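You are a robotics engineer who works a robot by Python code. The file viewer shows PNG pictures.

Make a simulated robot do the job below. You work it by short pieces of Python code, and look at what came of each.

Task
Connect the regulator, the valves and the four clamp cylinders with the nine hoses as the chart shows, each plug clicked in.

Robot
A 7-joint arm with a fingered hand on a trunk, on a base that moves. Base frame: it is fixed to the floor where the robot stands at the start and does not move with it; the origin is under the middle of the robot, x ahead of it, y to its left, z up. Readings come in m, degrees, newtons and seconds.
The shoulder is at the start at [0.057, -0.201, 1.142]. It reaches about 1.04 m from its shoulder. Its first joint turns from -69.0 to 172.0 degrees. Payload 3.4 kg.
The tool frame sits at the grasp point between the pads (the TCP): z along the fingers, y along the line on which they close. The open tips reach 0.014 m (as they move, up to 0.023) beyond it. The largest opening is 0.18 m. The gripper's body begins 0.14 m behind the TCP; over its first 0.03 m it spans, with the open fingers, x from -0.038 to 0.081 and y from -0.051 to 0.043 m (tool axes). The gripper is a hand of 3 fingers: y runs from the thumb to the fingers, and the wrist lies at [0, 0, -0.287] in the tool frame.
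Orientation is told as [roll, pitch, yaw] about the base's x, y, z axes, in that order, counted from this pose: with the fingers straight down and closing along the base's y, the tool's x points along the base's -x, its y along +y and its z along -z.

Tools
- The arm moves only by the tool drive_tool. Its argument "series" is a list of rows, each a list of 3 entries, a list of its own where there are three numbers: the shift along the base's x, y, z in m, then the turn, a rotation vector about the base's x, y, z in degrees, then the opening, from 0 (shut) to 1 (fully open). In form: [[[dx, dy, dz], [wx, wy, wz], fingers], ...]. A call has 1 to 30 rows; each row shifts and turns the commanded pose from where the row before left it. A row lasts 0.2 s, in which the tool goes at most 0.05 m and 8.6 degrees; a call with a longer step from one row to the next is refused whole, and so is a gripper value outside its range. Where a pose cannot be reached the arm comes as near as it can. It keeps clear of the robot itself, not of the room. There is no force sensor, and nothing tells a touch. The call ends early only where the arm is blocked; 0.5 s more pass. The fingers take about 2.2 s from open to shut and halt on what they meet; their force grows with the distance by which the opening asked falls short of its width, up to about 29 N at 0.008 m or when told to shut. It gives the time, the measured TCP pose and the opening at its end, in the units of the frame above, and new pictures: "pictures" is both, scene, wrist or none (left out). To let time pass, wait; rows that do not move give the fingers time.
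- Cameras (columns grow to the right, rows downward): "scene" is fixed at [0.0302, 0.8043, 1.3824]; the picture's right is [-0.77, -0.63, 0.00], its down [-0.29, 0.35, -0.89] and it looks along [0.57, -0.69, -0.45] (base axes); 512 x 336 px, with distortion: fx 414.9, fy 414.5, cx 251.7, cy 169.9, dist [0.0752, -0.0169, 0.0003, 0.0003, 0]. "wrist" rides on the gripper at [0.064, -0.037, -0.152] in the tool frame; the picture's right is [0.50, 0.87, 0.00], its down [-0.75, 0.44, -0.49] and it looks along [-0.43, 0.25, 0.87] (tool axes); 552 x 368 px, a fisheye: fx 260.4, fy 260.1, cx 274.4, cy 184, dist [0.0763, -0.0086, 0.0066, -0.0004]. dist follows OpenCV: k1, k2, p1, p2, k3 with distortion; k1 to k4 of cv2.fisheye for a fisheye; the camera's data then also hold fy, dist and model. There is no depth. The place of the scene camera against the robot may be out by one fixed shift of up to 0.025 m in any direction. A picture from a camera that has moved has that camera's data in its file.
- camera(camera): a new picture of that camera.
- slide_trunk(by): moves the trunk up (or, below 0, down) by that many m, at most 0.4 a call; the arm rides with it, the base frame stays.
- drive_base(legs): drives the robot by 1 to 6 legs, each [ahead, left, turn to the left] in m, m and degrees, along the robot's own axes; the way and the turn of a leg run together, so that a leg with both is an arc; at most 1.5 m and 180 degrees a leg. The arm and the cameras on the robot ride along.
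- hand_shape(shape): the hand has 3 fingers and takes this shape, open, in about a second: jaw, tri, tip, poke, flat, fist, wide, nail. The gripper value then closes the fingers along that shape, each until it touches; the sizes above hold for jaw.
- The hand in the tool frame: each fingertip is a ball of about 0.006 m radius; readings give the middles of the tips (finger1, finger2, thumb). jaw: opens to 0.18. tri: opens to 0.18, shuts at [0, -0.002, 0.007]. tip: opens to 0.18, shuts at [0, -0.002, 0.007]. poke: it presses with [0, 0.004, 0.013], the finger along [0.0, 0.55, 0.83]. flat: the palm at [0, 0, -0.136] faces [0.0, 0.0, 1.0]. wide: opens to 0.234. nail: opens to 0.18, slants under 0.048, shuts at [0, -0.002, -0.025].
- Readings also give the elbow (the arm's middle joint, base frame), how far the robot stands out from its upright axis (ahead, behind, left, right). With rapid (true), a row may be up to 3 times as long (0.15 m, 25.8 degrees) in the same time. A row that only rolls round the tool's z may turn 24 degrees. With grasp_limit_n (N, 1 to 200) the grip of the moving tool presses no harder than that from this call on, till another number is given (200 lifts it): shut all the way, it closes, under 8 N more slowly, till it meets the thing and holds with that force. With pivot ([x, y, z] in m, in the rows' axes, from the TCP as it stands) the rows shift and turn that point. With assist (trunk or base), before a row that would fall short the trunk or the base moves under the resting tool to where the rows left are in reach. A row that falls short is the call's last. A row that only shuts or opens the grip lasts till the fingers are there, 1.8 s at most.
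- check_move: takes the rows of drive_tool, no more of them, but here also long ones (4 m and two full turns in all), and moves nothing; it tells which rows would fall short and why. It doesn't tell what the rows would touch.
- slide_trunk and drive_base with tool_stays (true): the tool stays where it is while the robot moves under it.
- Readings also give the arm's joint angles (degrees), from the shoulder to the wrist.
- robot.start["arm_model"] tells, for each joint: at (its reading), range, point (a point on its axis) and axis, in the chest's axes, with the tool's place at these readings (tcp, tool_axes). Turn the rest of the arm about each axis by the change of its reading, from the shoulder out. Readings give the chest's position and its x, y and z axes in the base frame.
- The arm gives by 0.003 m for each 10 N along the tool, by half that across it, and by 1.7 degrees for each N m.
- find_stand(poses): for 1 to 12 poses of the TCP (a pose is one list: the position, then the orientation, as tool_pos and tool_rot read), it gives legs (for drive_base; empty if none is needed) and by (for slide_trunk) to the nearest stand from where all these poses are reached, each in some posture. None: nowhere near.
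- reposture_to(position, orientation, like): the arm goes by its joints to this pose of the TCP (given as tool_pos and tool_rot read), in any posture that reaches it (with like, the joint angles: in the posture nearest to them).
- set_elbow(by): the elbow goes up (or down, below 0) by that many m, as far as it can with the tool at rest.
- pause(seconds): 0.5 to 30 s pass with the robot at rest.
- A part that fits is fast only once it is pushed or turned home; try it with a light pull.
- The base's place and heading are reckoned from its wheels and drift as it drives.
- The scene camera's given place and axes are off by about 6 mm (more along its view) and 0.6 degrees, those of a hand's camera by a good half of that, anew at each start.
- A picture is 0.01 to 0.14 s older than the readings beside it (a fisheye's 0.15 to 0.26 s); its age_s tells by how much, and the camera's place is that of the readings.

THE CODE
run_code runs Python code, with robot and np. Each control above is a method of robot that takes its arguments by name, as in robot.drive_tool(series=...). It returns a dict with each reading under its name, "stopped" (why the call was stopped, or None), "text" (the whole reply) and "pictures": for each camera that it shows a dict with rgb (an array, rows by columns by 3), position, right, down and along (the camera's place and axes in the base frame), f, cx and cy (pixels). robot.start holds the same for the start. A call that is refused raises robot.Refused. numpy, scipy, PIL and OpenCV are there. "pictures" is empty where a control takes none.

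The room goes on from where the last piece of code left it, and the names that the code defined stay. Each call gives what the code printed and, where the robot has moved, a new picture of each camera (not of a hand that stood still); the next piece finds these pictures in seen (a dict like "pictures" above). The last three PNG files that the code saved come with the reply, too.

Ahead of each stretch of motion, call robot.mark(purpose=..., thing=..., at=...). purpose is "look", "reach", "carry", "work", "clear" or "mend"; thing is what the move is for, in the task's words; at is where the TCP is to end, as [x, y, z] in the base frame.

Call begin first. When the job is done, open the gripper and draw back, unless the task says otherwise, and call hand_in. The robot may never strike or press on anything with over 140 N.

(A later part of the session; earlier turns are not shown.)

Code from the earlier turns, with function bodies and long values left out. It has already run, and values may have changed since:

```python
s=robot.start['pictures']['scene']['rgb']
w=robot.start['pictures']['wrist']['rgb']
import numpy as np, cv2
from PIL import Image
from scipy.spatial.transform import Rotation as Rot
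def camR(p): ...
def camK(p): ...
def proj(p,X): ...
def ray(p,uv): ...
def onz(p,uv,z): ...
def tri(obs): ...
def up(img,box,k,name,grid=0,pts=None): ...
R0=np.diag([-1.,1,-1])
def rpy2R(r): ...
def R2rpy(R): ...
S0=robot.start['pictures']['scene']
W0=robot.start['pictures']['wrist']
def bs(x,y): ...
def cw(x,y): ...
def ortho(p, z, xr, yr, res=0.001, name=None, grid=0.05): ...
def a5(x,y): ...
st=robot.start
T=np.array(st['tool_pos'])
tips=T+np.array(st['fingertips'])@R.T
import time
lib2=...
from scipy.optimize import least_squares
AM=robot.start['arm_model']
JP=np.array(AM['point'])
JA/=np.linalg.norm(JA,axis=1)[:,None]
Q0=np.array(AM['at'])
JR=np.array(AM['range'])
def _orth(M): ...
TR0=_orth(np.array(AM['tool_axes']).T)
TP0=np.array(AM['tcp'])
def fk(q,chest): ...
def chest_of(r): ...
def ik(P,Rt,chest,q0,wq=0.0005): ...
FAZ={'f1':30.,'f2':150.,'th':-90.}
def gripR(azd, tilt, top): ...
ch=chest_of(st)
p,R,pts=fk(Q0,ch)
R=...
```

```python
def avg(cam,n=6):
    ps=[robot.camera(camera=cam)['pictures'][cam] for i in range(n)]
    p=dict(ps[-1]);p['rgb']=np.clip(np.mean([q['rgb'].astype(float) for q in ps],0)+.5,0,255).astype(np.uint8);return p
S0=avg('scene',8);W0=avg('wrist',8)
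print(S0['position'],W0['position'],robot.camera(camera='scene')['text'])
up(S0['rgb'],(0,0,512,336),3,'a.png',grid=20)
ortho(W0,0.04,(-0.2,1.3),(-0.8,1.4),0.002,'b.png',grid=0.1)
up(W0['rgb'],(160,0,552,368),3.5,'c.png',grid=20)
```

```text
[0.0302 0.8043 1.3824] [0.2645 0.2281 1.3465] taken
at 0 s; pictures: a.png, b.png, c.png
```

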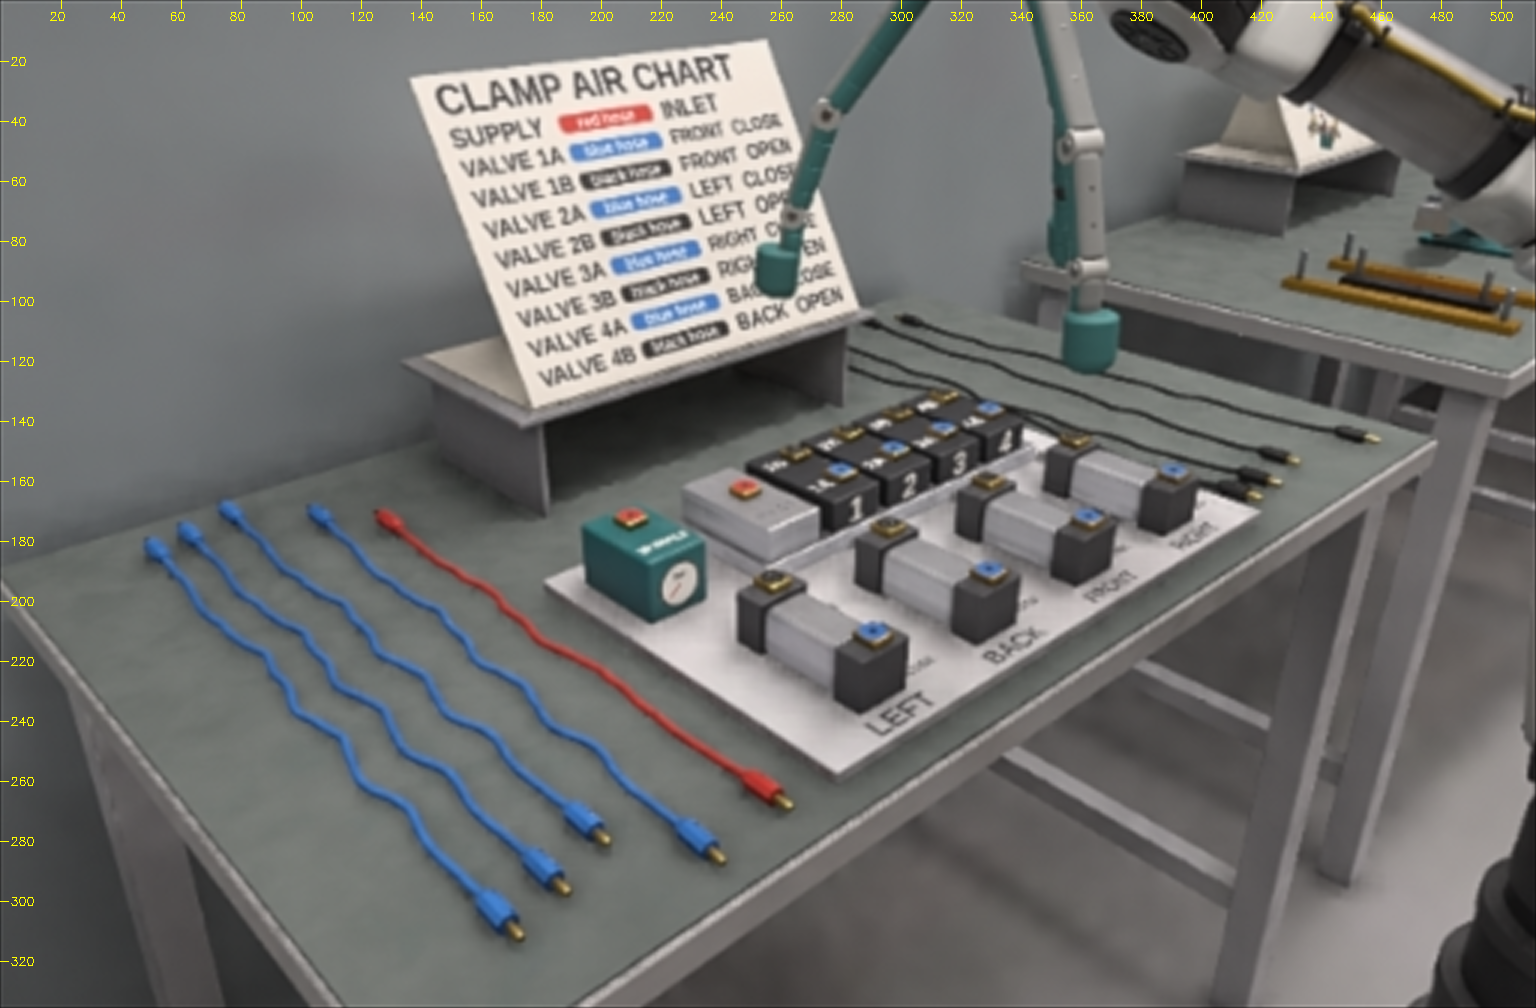

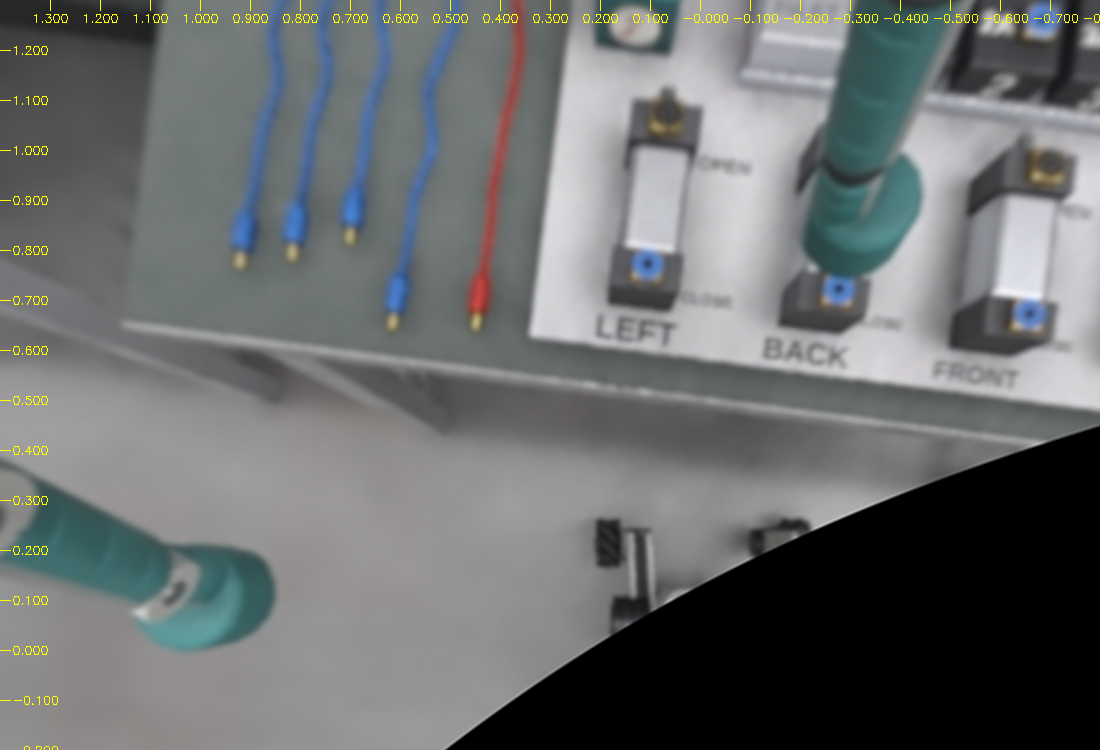

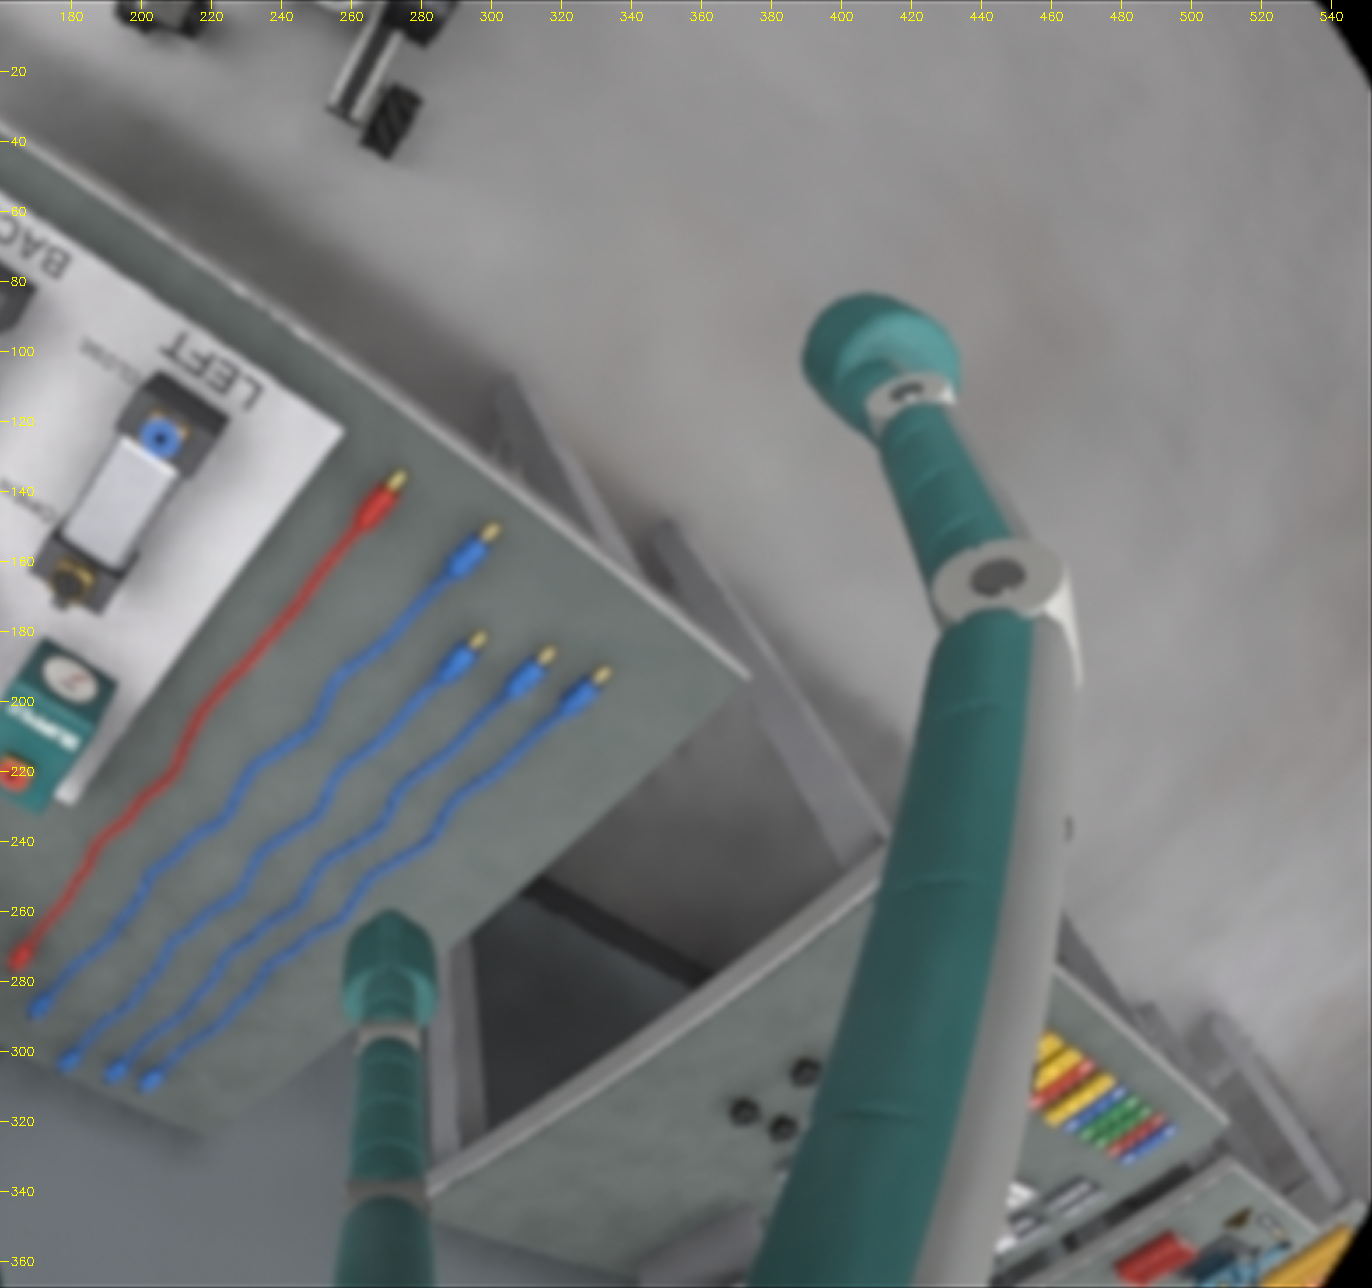

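```python
for uv in [(478,330),(493,290),(508,250),(510,215)]:
    v=ray(S0,uv)[0]
    for y in (0.1,0.0,-0.1):
        t=(y-S0['position'][1])/v[1];print(uv,(S0['position']+t*v).round(3),end=' ')
    print()
rng=np.random.default_rng(0)
def sols(P,R,ch,n=10):
    out=[]
    for i in range(n):
        q0=JR[:,0]+(JR[:,1]-JR[:,0])*(0.15+0.7*rng.random(7))
        mid=JR.mean(1);half=(JR[:,1]-JR[:,0])/2
        def f(q):
            p,Rq,_=fk(q,ch)
            return np.r_[(p-P)*100,Rot.from_matrix(Rq@R.T).as_rotvec()*30,0.3*((q-mid)/half)**3]
        r=least_squares(f,q0,bounds=(JR[:,0],JR[:,1]),max_nfev=60)
        if np.linalg.norm(r.fun[:6])<0.1:
            out.append((np.minimum(r.x-JR[:,0],JR[:,1]-r.x).min(),r.x))
    out.sort(key=lambda a:-a[0]);return out
t0=time.time()
for b in [(0.12,0.3,0)]:
    c=(ch[0]+np.array(b),ch[1])
    for nm,P,R in [('rednear',[0.44,0.307,0.86],gripR(174,45,'th')),('redfar',[0.925,0.233,0.86],gripR(-6,45,'th')),('b4far',[1.03,0.39,0.86],gripR(-8,45,'th')),('b4near',[0.49,0.485,0.86],gripR(174,45,'th')),
        ('SUP',[0.66,0.19,1.0],gripR(0,0,'th')),('RC',[0.38,-0.19,1.0],gripR(0,0,'th')),('LC',[0.43,0.19,1.0],gripR(0,0,'th'))]:
        o=sols(np.array(P),R,c,6)
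        print(nm)
        for m,q in o[:4]: print('   ',round(m),q.round(0),fk(q,c)[2][3].round(2))
print(time.time()-t0)
```

```text
(478, 330) [0.068 0.1   0.762] (478, 330) [0.074 0.    0.674] (478, 330) [ 0.079 -0.1    0.585] 
(493, 290) [0.065 0.1   0.86 ] (493, 290) [0.071 0.    0.786] (493, 290) [ 0.076 -0.1    0.711] 
(508, 250) [0.063 0.1   0.947] (508, 250) [0.068 0.    0.885] (508, 250) [ 0.073 -0.1    0.824] 
(510, 215) [0.076 0.1   1.01 ] (510, 215) [0.082 0.    0.958] (510, 215) [ 0.088 -0.1    0.905] 
rednear
    25 [  93.   28. -103.   96.  -52.   90. -111.] [ 0.53 -0.05  1.11]
redfar
    40 [ 84.  28. -91.  96.  33. -75. -96.] [ 0.52 -0.05  1.06]
    40 [ 84.  28. -91.  96.  33. -75. -96.] [ 0.52 -0.05  1.06]
    35 [ 101.   26. -101.   81. -129.   64.   75.] [ 0.54 -0.04  1.16]
    35 [ 101.   26. -101.   81. -129.   64.   75.] [ 0.54 -0.04  1.16]
b4far
    15 [  87.   -8.  -94.   44.   41.  -63. -105.] [0.55 0.18 1.07]
b4near
    22 [  92.   -0. -102.   65.  -47.   93. -113.] [0.56 0.13 1.1 ]
    21 [ 91.   1. -87.  83. 128. -94.  90.] [0.56 0.12 1.1 ]
    21 [ 91.   1. -87.  83. 128. -94.  90.] [0.56 0.12 1.1 ]
SUP
    24 [ 122.   38. -103.   93.  -71.   91.   52.] [ 0.47 -0.11  1.27]
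    2 [-45. 145.  57.  94. -60.  80.  47.] [ 0.45 -0.1   1.33]
    2 [-45. 145.  57.  94. -60.  80.  47.] [ 0.45 -0.1   1.33]
RC
    20 [ 59. 127. -48. 118. -67.  88.  -1.] [ 0.02 -0.22  1.29]
    14 [ 118.   -9.   83.  118. -113.  -89.   70.] [0.54 0.13 1.28]
    14 [ 118.   -9.   83.  118. -113.  -89.   70.] [0.54 0.13 1.28]
    14 [ 118.   -9.   83.  118. -113.  -89.   70.] [0.54 0.13 1.28]
LC
    12 [125.  49. -94. 132. -65.  91.  83.] [ 0.42 -0.17  1.27]
    12 [125.  49. -94. 132. -65.  91.  83.] [ 0.42 -0.17  1.27]
    11 [-29. 135.  57. 133. -57.  74.  72.] [ 0.36 -0.15  1.37]
    11 [-29. 135.  57. 133. -57.  74.  72.] [ 0.36 -0.15  1.37]
5.308975696563721
at 0 s; pictures: none, as the robot has not moved
```

```python
lib3=r'''
from scipy.spatial.transform import Slerp
LOG=[]
class St: pass
C=St()
def take(r):
    C.r=r;C.p=np.array(r['tool_pos']);C.R=rpy2R(r['tool_rot']);C.tips=np.array(r['fingertips']);C.q=np.array(r['joint angles'])
def show(r=None):
    r=r or C.r
    rr=np.hypot(C.tips[:,0],C.tips[:,1])
    print('t',r['t'],'stopped',r['stopped'],'pos',r['tool_pos'],'rot',r['tool_rot'],'w',r['gripper_width'],'| err mm',((C.p-C.cp)*1000).round(1),'deg',np.degrees(Rot.from_matrix(C.R@C.cR.T).as_rotvec()).round(2))
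    print('   q',r['joint angles'],'elbow',r['elbow'],'tip r',(rr*1000).round(1),'z',(C.tips[:,2]*1000).round(1))
def resync(): C.cp=C.p.copy();C.cR=C.R.copy()
def snap(tag,n=4,cams=('wrist','scene')):
    d={'tag':tag,'p':C.p.copy(),'R':C.R.copy(),'tips':C.tips.copy(),'q':C.q.copy(),'stand':C.stand}
    for c in cams: d[c]=avg(c,n)
    LOG.append(d);return d
def plan(way,v=0.035,w=6.5,g=None,smooth=True,nmin=1):
    # way: list of (P,R[,g]); returns rows with blended corners and eased ends
    Ps=[C.cp];Rs=[C.cR];G=[C.g]
    for a in way:
        Ps.append(np.array(a[0],float));Rs.append(Rs[-1] if a[1] is None else a[1]);G.append(a[2] if len(a)>2 else G[-1])
    if g is not None: G[-1]=g
    seg=[max(np.linalg.norm(Ps[i+1]-Ps[i])/v,np.degrees(Rot.from_matrix(Rs[i+1]@Rs[i].T).magnitude())/w,1e-3) for i in range(len(way))]
    s=np.r_[0,np.cumsum(seg)];L=s[-1]
    n=max(int(np.ceil(L+(1 if L>2 else 0)-1e-6)),nmin)
    if n>=4:
        wt=np.ones(n);wt[0]=wt[-1]=0.5
    else: wt=np.ones(n)
    ss=np.r_[0,np.cumsum(wt)]/wt.sum()*L;ss=np.clip(ss,0,L)
    sl=Slerp(s,Rot.from_matrix(np.array(Rs)))
    PP=np.c_[[np.interp(ss,s,np.array(Ps)[:,k]) for k in range(3)]].T
    if smooth and n>=4:
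        Q=PP.copy();Q[1:-1]=0.2*PP[:-2]+0.6*PP[1:-1]+0.2*PP[2:];PP=Q
    RR=sl(ss).as_matrix();GG=np.interp(ss,s,G)
    rows=[[(PP[i+1]-PP[i]).round(6).tolist(),np.degrees(Rot.from_matrix(RR[i+1]@RR[i].T).as_rotvec()).round(4).tolist(),float(np.clip(GG[i+1],0,1))] for i in range(n)]
    return rows
def run(rows,quiet=False,**kw):
    for i in range(0,len(rows),30):
        part=rows[i:i+30]
        r=robot.drive_tool(series=part,**kw);take(r)
        for d,w,g in part:
            C.cp=C.cp+np.array(d);C.cR=Rot.from_rotvec(np.radians(w)).as_matrix()@C.cR;C.g=g
        if r['stopped']:
            show();print(r['text'][:600]);resync();return False
    if not quiet: show()
    return True
def check(rows):
    t=robot.check_move(series=rows[:30])['text'];return t
def go(way,**kw):
    k2={k:kw.pop(k) for k in ('grasp_limit_n','assist','quiet') if k in kw}
    return run(plan(way,**kw),**k2)
def grip(g,**kw): return run([[[0,0,0],[0,0,0],g]],**kw)
def g_of_r(r): return (r-0.006)/0.09
'''
open('lib3.py','w').write(lib3); exec(lib3)
take(robot.start);resync();C.g=1.0;C.stand=0
LOG.append({'tag':'start','p':C.p.copy(),'R':C.R.copy(),'tips':C.tips.copy(),'q':C.q.copy(),'stand':0,'wrist':W0,'scene':S0})
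robot.mark(purpose='reach',thing='red hose plug',at=[0.44,0.624,1.192])
r=robot.drive_base(legs=[[0.11,0.36,0]]);take(r);resync();C.stand=1
print(r['text'])
d=snap('stand1')
```

```text
t: 2.6
tool_pos: [0.4377, 0.6317, 1.1937]
tool_rot: [0.2, 0.1, 0.3]
gripper_width: 0.18
shape: jaw
fingertips: [[0.0832, 0.0478, 0.0068], [-0.083, 0.0479, 0.0079], [-0.0003, -0.0956, 0.007]]
joint angles: [123.5, -16.6, -56.2, 85.1, 115.5, -115.1, 25.2]
elbow: [0.4849, 0.3044, 1.3184]
trunk travel left (down, up): [-0.25, 0.292]
robot x, y, heading: [0.111, 0.37, 0.5]
stands out: [0.453, 0.278, 0.318, 0.275]
chest position: [0.1521, 0.368, 1.1428]
chest axes: [[0.9919, 0.0061, -0.1268], [-0.0061, 1.0, 0.0004], [0.1268, 0.0004, 0.9919]]
at 3 s; pictures: scene, wrist
```

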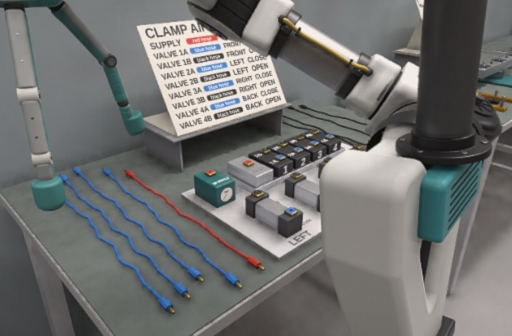

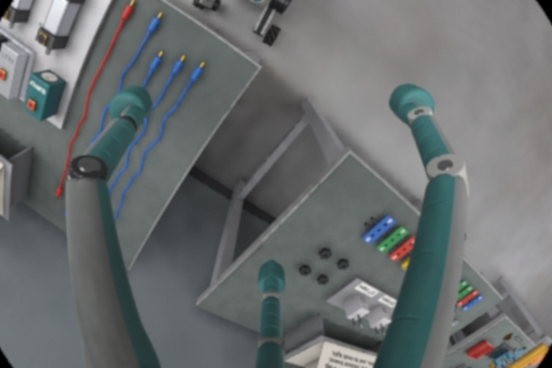

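```python
Rg=gripR(174,45,'th');Pg=np.array([0.437,0.307,0.866])
B=Pg-Rg[:,2]*0.09
RA=Slerp([0,1],Rot.from_matrix([C.cR,Rg]))(0.55).as_matrix();A=np.array([0.48,0.42,1.06])
rows=plan([(A,RA,0.4),(B,Rg,0.2)])
print(len(rows));print(check(rows))
c=chest_of(C.r);q=C.q.copy();P=C.cp.copy();R=C.cR.copy()
for d_,w_,g_ in rows:
    P=P+d_;R=Rot.from_rotvec(np.radians(w_)).as_matrix()@R
    q,e1,e2=ik(P,R,c,q,0.01);print(q.round(0),round(e1,1),round(e2,1),fk(q,c)[2][3].round(2))
```

```text
17
every row is in reach
fingertips at the last pose, as now bent (base frame): [[0.536, 0.382, 0.891], [0.518, 0.216, 0.891], [0.426, 0.309, 0.993]]
[ 122.  -15.  -57.   87.  117. -115.   28.] 0.0 0.0 [0.49 0.29 1.31]
[ 121.  -12.  -59.   89.  120. -115.   33.] 0.0 0.0 [0.5  0.28 1.31]
[ 119.   -9.  -61.   91.  123. -115.   39.] 0.0 0.0 [0.51 0.26 1.3 ]
[ 118.   -5.  -62.   94.  126. -114.   44.] 0.0 0.0 [0.52 0.23 1.29]
[ 116.   -2.  -64.   96.  128. -114.   48.] 0.0 0.0 [0.53 0.21 1.28]
[ 114.    2.  -66.   98.  130. -113.   52.] 0.0 0.0 [0.53 0.19 1.27]
[ 113.    5.  -68.  100.  132. -112.   56.] 0.0 0.0 [0.54 0.16 1.26]
[ 112.    9.  -70.  101.  134. -112.   60.] 0.0 0.0 [0.54 0.14 1.25]
[ 110.   13.  -72.  103.  135. -111.   63.] 0.0 0.0 [0.54 0.11 1.24]
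[ 109.   16.  -74.  104.  136. -110.   66.] 0.0 0.0 [0.54 0.09 1.23]
[ 107.   19.  -76.  105.  137. -109.   69.] 0.0 0.0 [0.54 0.07 1.21]
[ 106.   22.  -78.  105.  137. -108.   72.] 0.0 0.0 [0.53 0.05 1.2 ]
[ 104.   25.  -80.  105.  137. -107.   75.] 0.0 0.0 [0.53 0.03 1.19]
[ 103.   28.  -82.  105.  137. -106.   77.] 0.0 0.0 [0.52 0.02 1.18]
[ 101.   31.  -84.  105.  137. -105.   79.] 0.0 0.0 [ 0.52 -0.    1.17]
[ 100.   34.  -86.  105.  137. -104.   82.] 0.0 0.0 [ 0.51 -0.02  1.16]
[  99.   35.  -86.  104.  137. -103.   82.] 0.0 0.0 [ 0.5  -0.03  1.15]
at 3 s; pictures: scene, wrist
```

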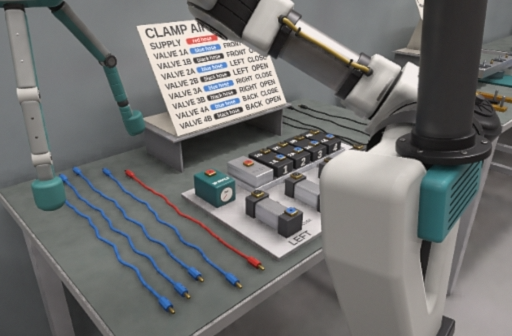

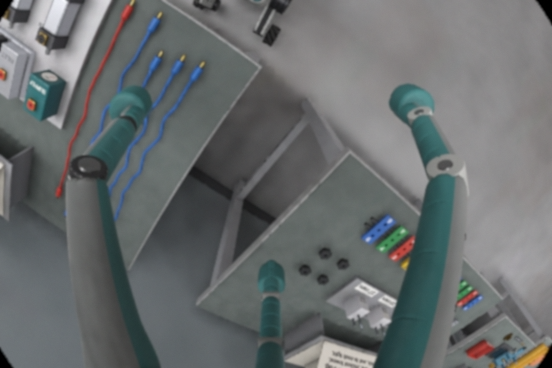

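```python
robot.mark(purpose='reach',thing='red hose plug',at=Pg.round(3).tolist())
go([(A,RA,0.25)])
d=snap('A')
up(d['wrist']['rgb'],(0,0,552,368),2.6,'a.png',grid=20,pts=proj(d['wrist'],C.p+C.tips@C.R.T))
up(d['scene']['rgb'],(0,0,400,336),3.4,'b.png',grid=20,pts=proj(d['scene'],C.p+C.tips@C.R.T))
print(C.tips)
```

```text
t 5.1 stopped None pos [0.482, 0.4218, 1.0583] rot [-25.0, 10.0, -52.5] w 0.0388 | err mm [ 2.   1.8 -1.7] deg [-0.11 -0.08  0.35]
   q [122.6, 14.2, -86.4, 102.2, 142.1, -101.2, 53.9] elbow [0.5126, 0.1083, 1.3072] tip r [18.  18.  19.3] z [3.8 4.4 3.6]
[[ 0.0159  0.0085  0.0038]
 [-0.016   0.0083  0.0044]
 [ 0.0001 -0.0193  0.0036]]
at 5 s; pictures: scene, wrist, a.png, b.png
```

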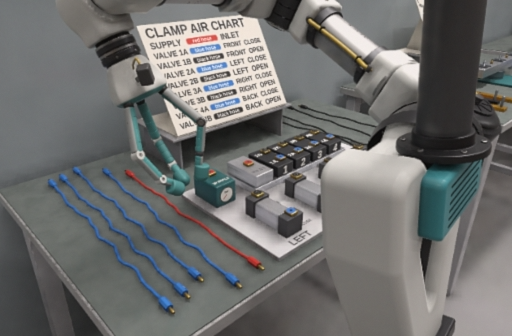

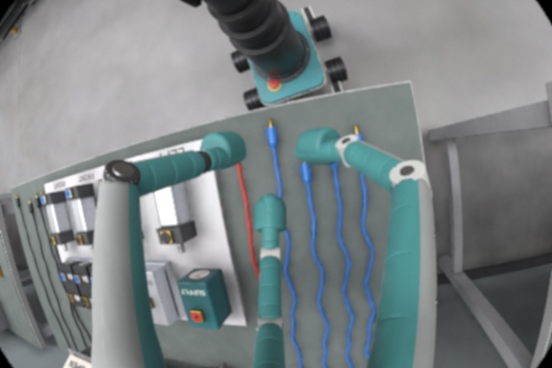

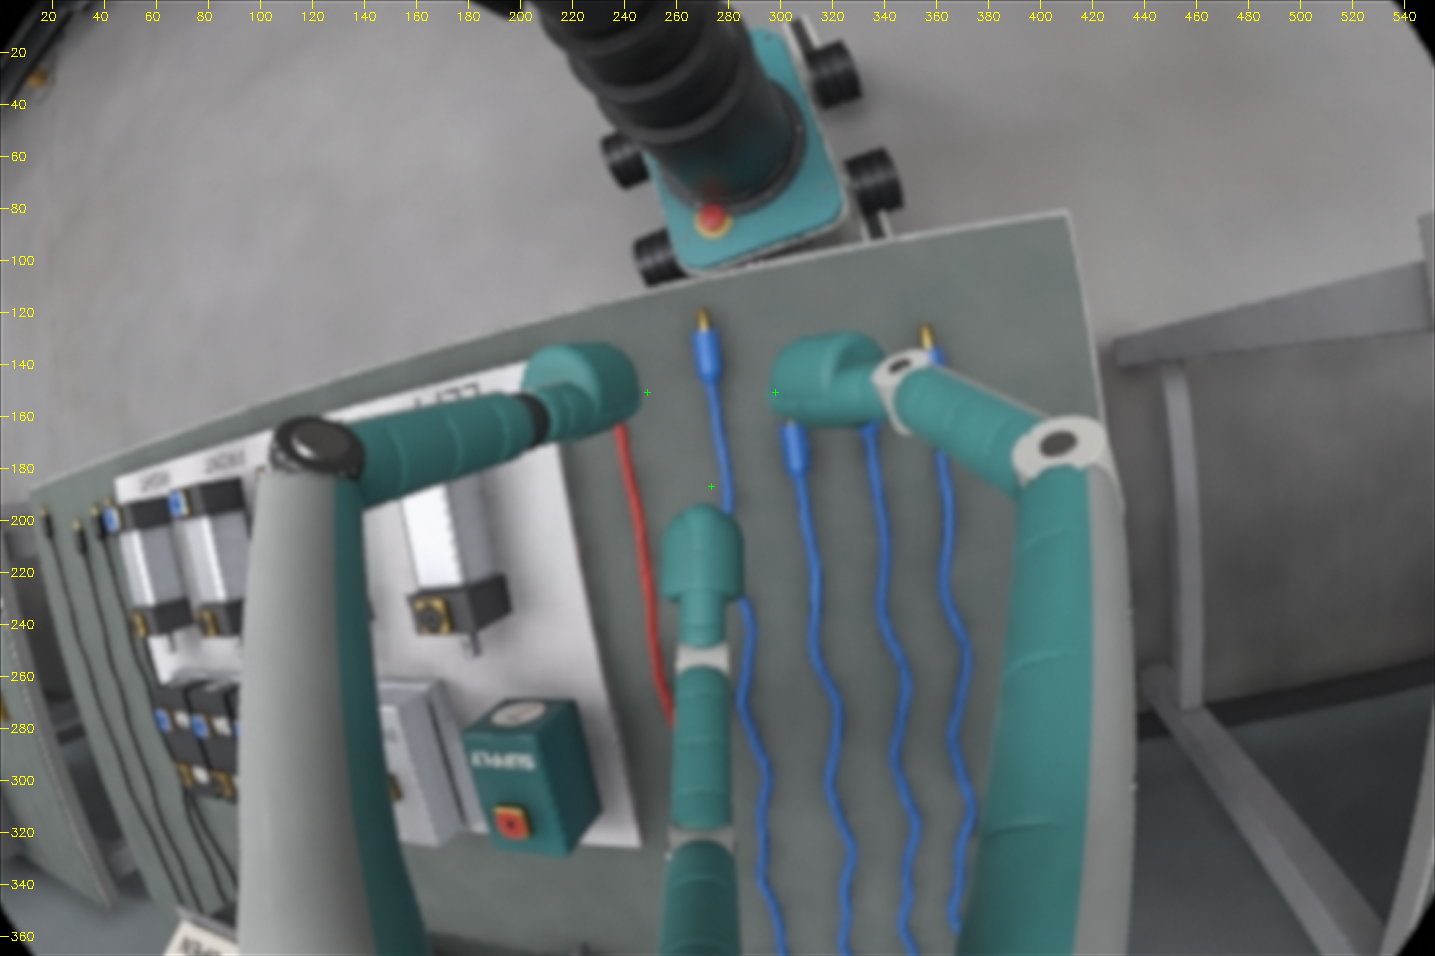

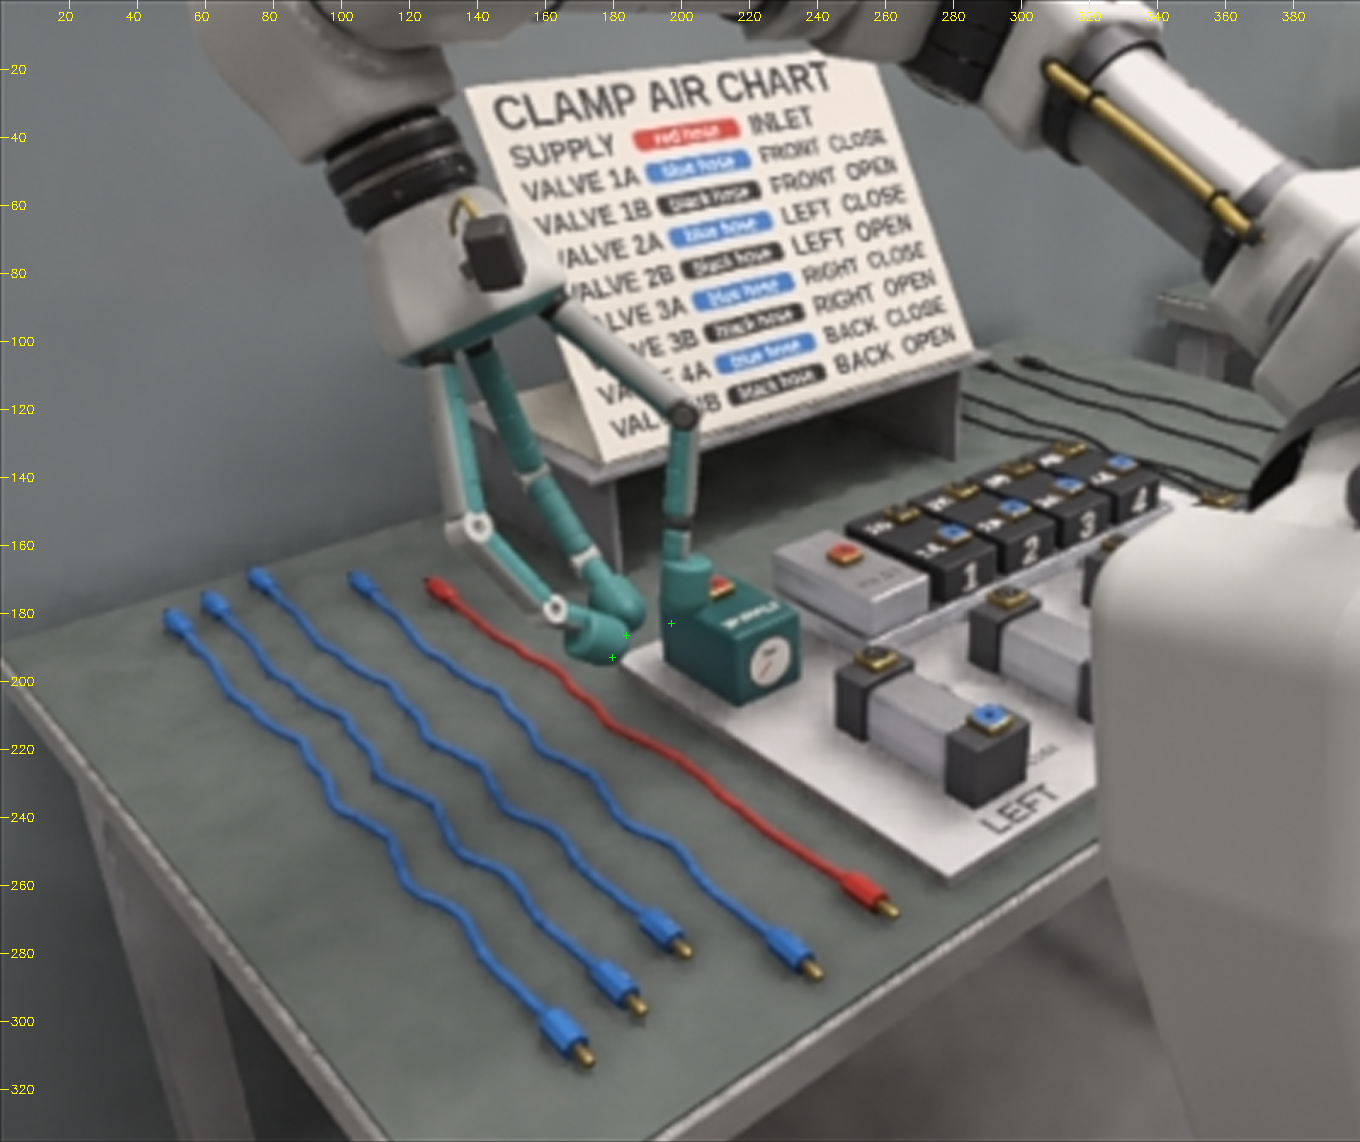

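```python
d=snap('A2',n=12)
print(d['wrist']['position'],C.p,robot.camera(camera='wrist').keys())
up(d['wrist']['rgb'],(185,105,375,265),7,'a.png',grid=10,pts=proj(d['wrist'],C.p+C.tips@C.R.T))
up(d['scene']['rgb'],(120,110,240,215),11,'b.png',grid=10,pts=proj(d['scene'],C.p+C.tips@C.R.T))
up(d['wrist']['rgb'],(150,215,250,335),10,'c.png',grid=10)
```

```text
[0.4856 0.469  1.2218] [0.482  0.4218 1.0583] dict_keys(['stopped', 'text', 'taken', 'pictures'])
at 5 s; pictures: a.png, b.png, c.png
```

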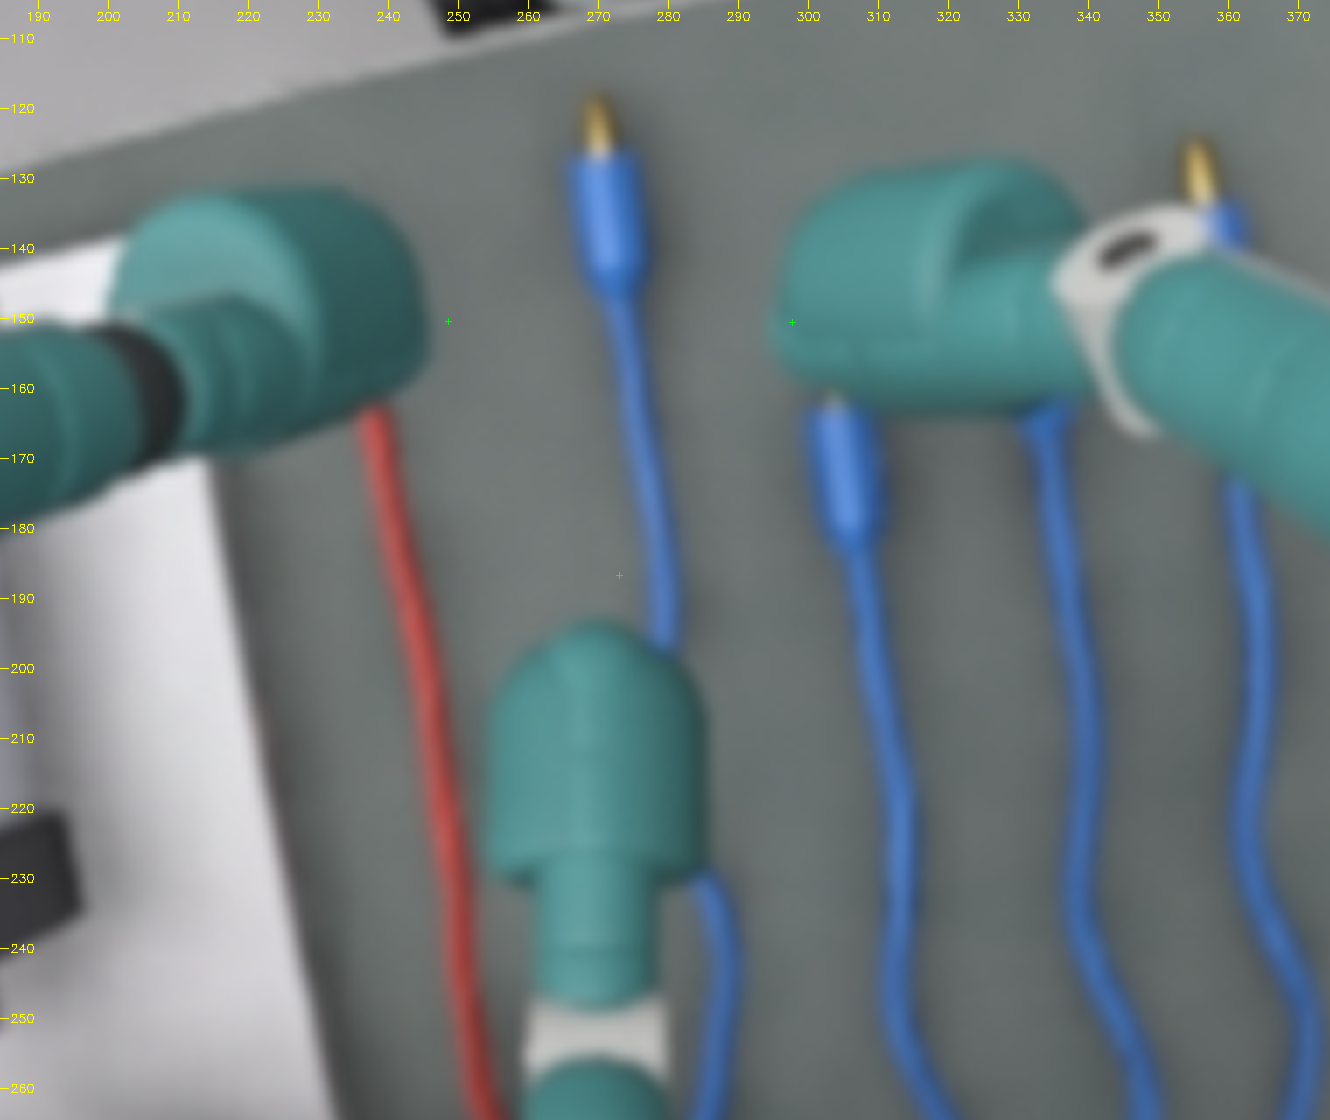

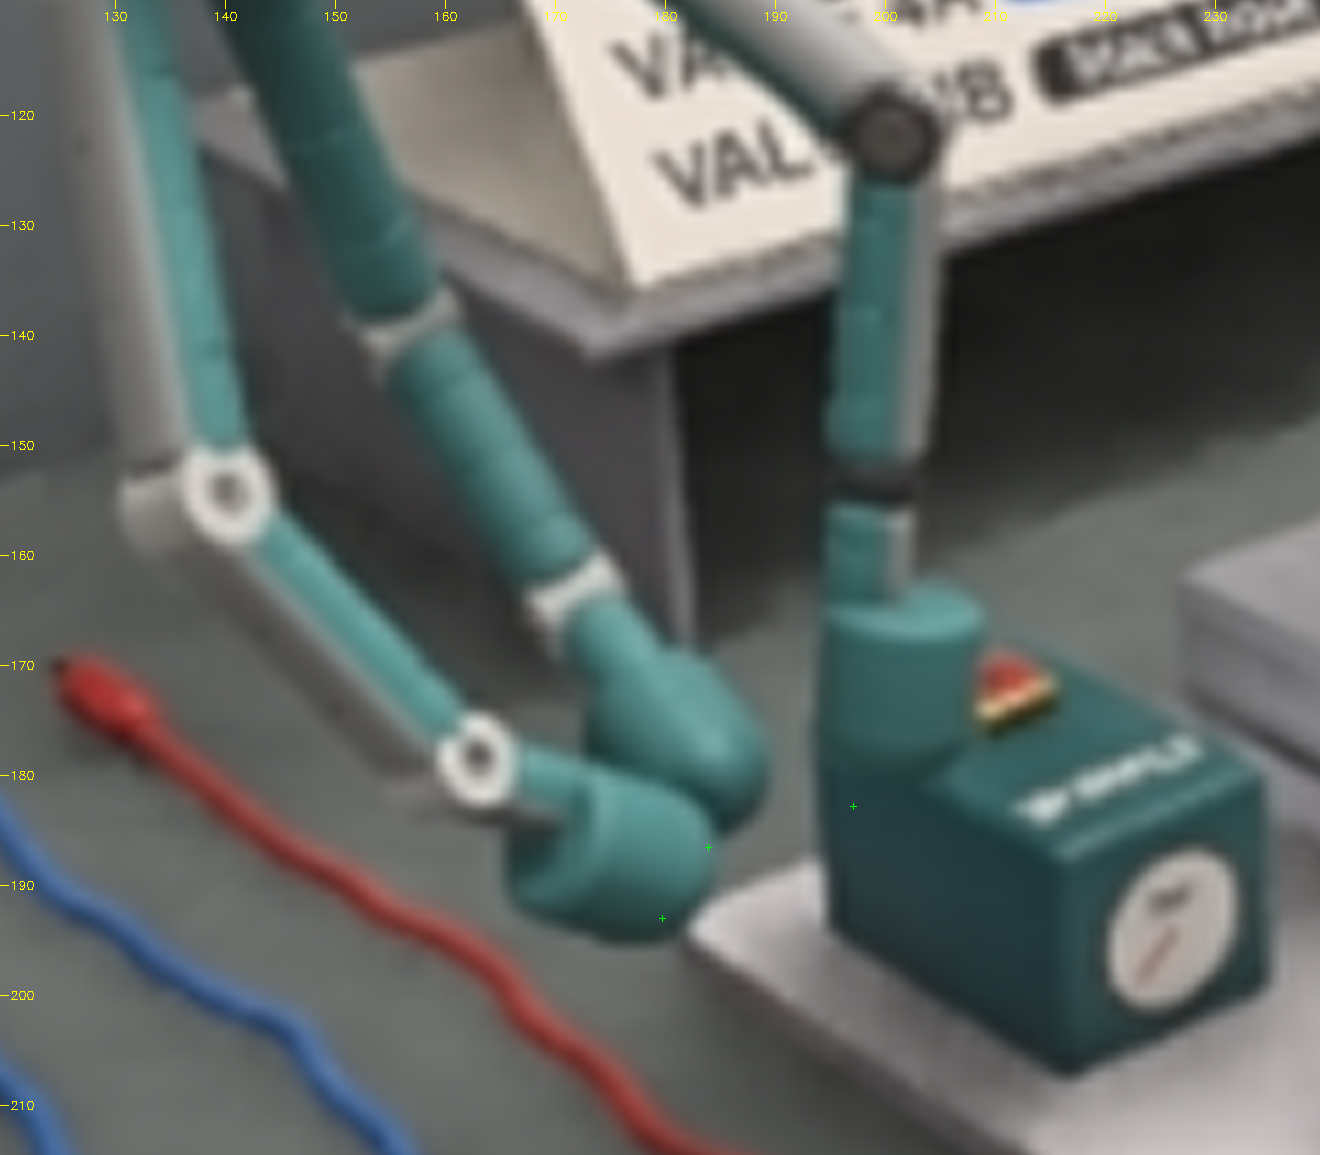

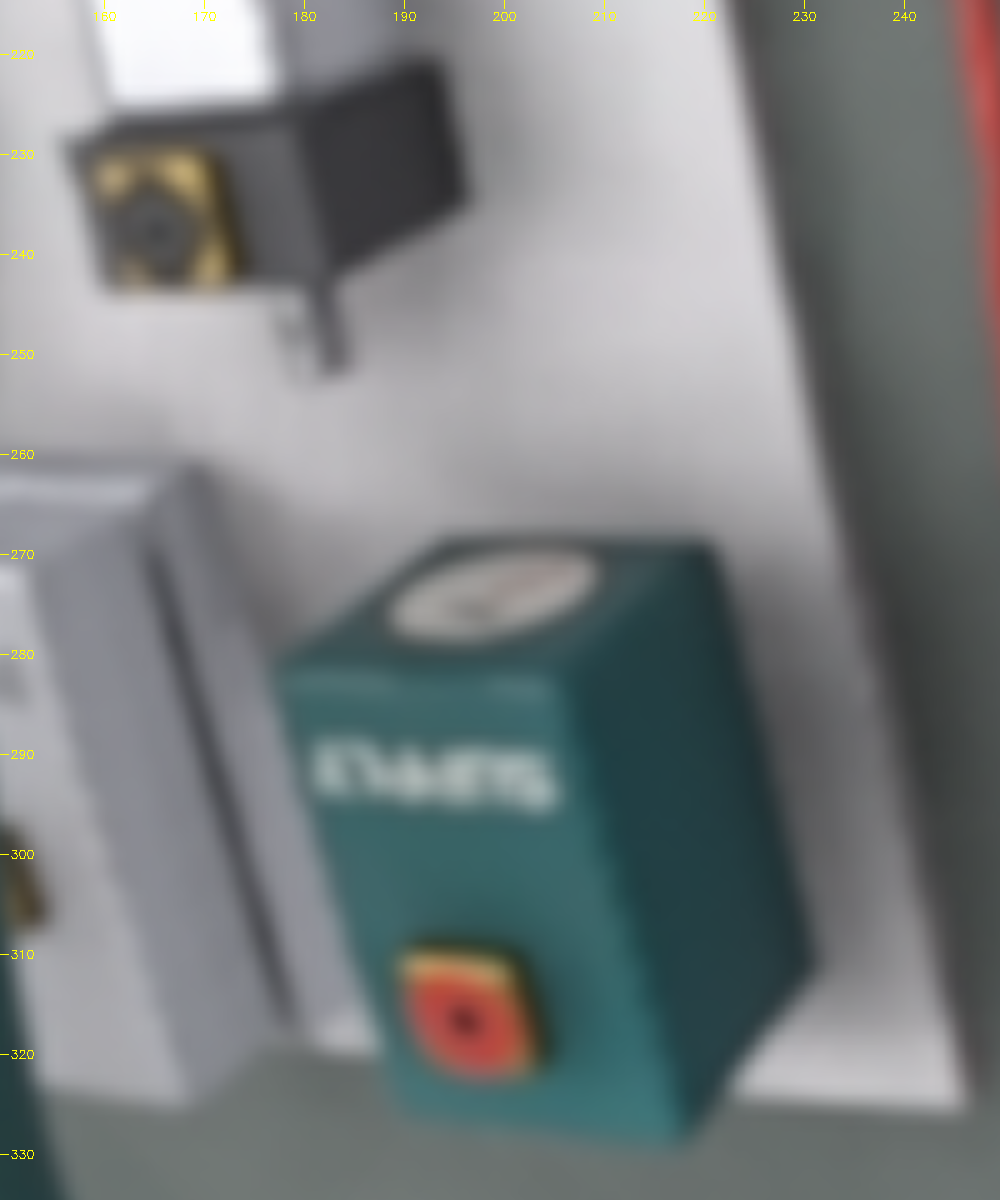

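```python
def inplane(p,uv,az,d,off=0):
    a=np.radians(az);e=d['R']@np.array([np.cos(a),np.sin(a),0]);n=d['R']@np.array([-np.sin(a),np.cos(a),0])
    v=ray(p,uv)[0];t=((d['p']+n*off-p['position'])@n)/(v@n);X=p['position']+t*v-d['p']
    return np.array([X@e,X@d['R'][:,2]])*1000
sc=d['scene'];wr=d['wrist']
for nm,az,pts in [('th',-90,[(162,89),(200,121),(198.5,153),(197,176)]),('f1',30,[(128,104),(137,155),(161,179.5),(180,184)])]:
    print(nm,'scene',[inplane(sc,(u,v+3),az,d).round(0).tolist() for u,v in pts])
for nm,az,pts in [('th',-90,[(120,180),(206,160),(237,153)]),('f1',30,[(407,182),(347,149),(304,153)])]:
    print(nm,'wrist',[inplane(wr,(u+3,v-2),az,d).round(0).tolist() for u,v in pts])
print(robot.pause.__doc__)
```

```text
th scene [[36.0, -146.0], [66.0, -79.0], [41.0, -35.0], [22.0, -2.0]]
f1 scene [[26.0, -147.0], [57.0, -77.0], [40.0, -27.0], [11.0, -3.0]]
th wrist [[64.0, -76.0], [39.0, -31.0], [25.0, -4.0]]
f1 wrist [[59.0, -73.0], [47.0, -25.0], [24.0, -3.0]]
None
at 5 s; pictures: none, as the robot has not moved
```

```python
print(C.R.T@(d['wrist']['position']-C.p), R0.T@(W0['position']-np.array(st['tool_pos'])), rpy2R(st['tool_rot']).T@(W0['position']-np.array(st['tool_pos'])))
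r=robot.pause(seconds=0.5);take(r);show();print(r['text'])
```

```text
[ 0.06311061 -0.03683118 -0.15373212] [ 0.0652 -0.0361 -0.1541] [ 0.06546886 -0.0361     -0.15398597]
t 5.7 stopped None pos [0.4818, 0.4218, 1.0584] rot [-24.9, 10.3, -52.6] w 0.0453 | err mm [ 1.8  1.8 -1.6] deg [0.19 0.02 0.24]
   q [122.5, 14.3, -86.3, 102.2, 142.2, -101.2, 53.9] elbow [0.513, 0.1024, 1.3057] tip r [28.5 29.  28.8] z [7.  7.1 6.3]
t: 5.7
tool_pos: [0.4818, 0.4218, 1.0584]
tool_rot: [-24.9, 10.3, -52.6]
gripper_width: 0.0453
shape: jaw
fingertips: [[0.0246, 0.0143, 0.007], [-0.0254, 0.014, 0.0071], [0.0002, -0.0288, 0.0063]]
joint angles: [122.5, 14.3, -86.3, 102.2, 142.2, -101.2, 53.9]
elbow: [0.513, 0.1024, 1.3057]
trunk travel left (down, up): [-0.25, 0.292]
robot x, y, heading: [0.1109, 0.3701, 0.5]
stands out: [0.547, 0.278, 0.258, 0.325]
chest position: [0.1525, 0.3657, 1.1439]
chest axes: [[0.9917, 0.0063, -0.1281], [-0.0061, 1.0, 0.0022], [0.1281, -0.0014, 0.9918]]
at 6 s; pictures: scene, wrist
```

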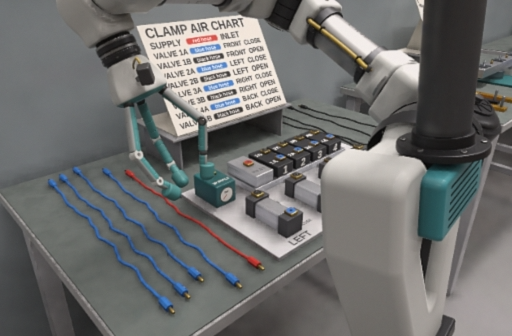

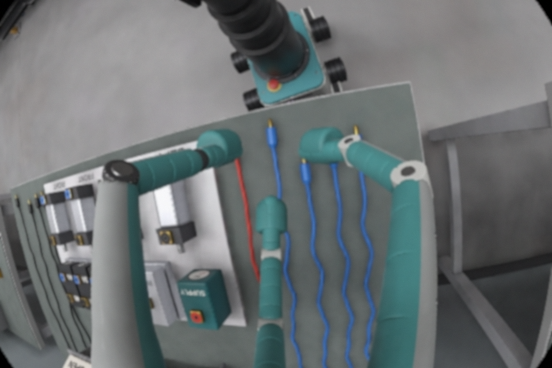

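```python
d=snap('A3',n=8)
wr=d['wrist']
print(C.R.T@(wr['position']-C.p)); print((camR(wr)@C.R).round(4))
print((camR(W0)@rpy2R(st['tool_rot'])).round(4))
for L in LOG: print(L['tag'],(L['R'].T@(L['wrist']['position']-L['p'])).round(4), np.degrees(Rot.from_matrix((camR(L['wrist'])@L['R']).T@(camR(W0)@rpy2R(st['tool_rot']))).as_rotvec()).round(2))
print(seen['wrist']['position'],wr['position'])
up(d['wrist']['rgb'],(185,105,375,265),7,'a.png',grid=10,pts=proj(d['wrist'],C.p+C.tips@C.R.T))
up(d['scene']['rgb'],(120,110,240,215),11,'b.png',grid=10,pts=proj(d['scene'],C.p+C.tips@C.R.T))
```

```text
[ 0.06369912 -0.03646168 -0.15352087]
[[ 5.003e-01  8.658e-01  7.000e-04]
 [-7.536e-01  4.358e-01 -4.922e-01]
 [-4.264e-01  2.457e-01  8.705e-01]]
[[ 5.005e-01  8.657e-01 -4.000e-04]
 [-7.538e-01  4.356e-01 -4.919e-01]
 [-4.257e-01  2.466e-01  8.706e-01]]
start [ 0.0655 -0.0361 -0.154 ] [0. 0. 0.]
stand1 [ 0.0627 -0.0368 -0.1533] [-0.02 -0.   -0.  ]
A [ 0.0631 -0.0368 -0.1537] [-0.06  0.18  0.04]
A2 [ 0.0631 -0.0368 -0.1537] [-0.06  0.18  0.04]
A3 [ 0.0637 -0.0365 -0.1535] [ 0.05 -0.04  0.01]
[0.4856 0.4688 1.2219] [0.4856 0.4688 1.2219]
at 6 s; pictures: a.png, b.png
```

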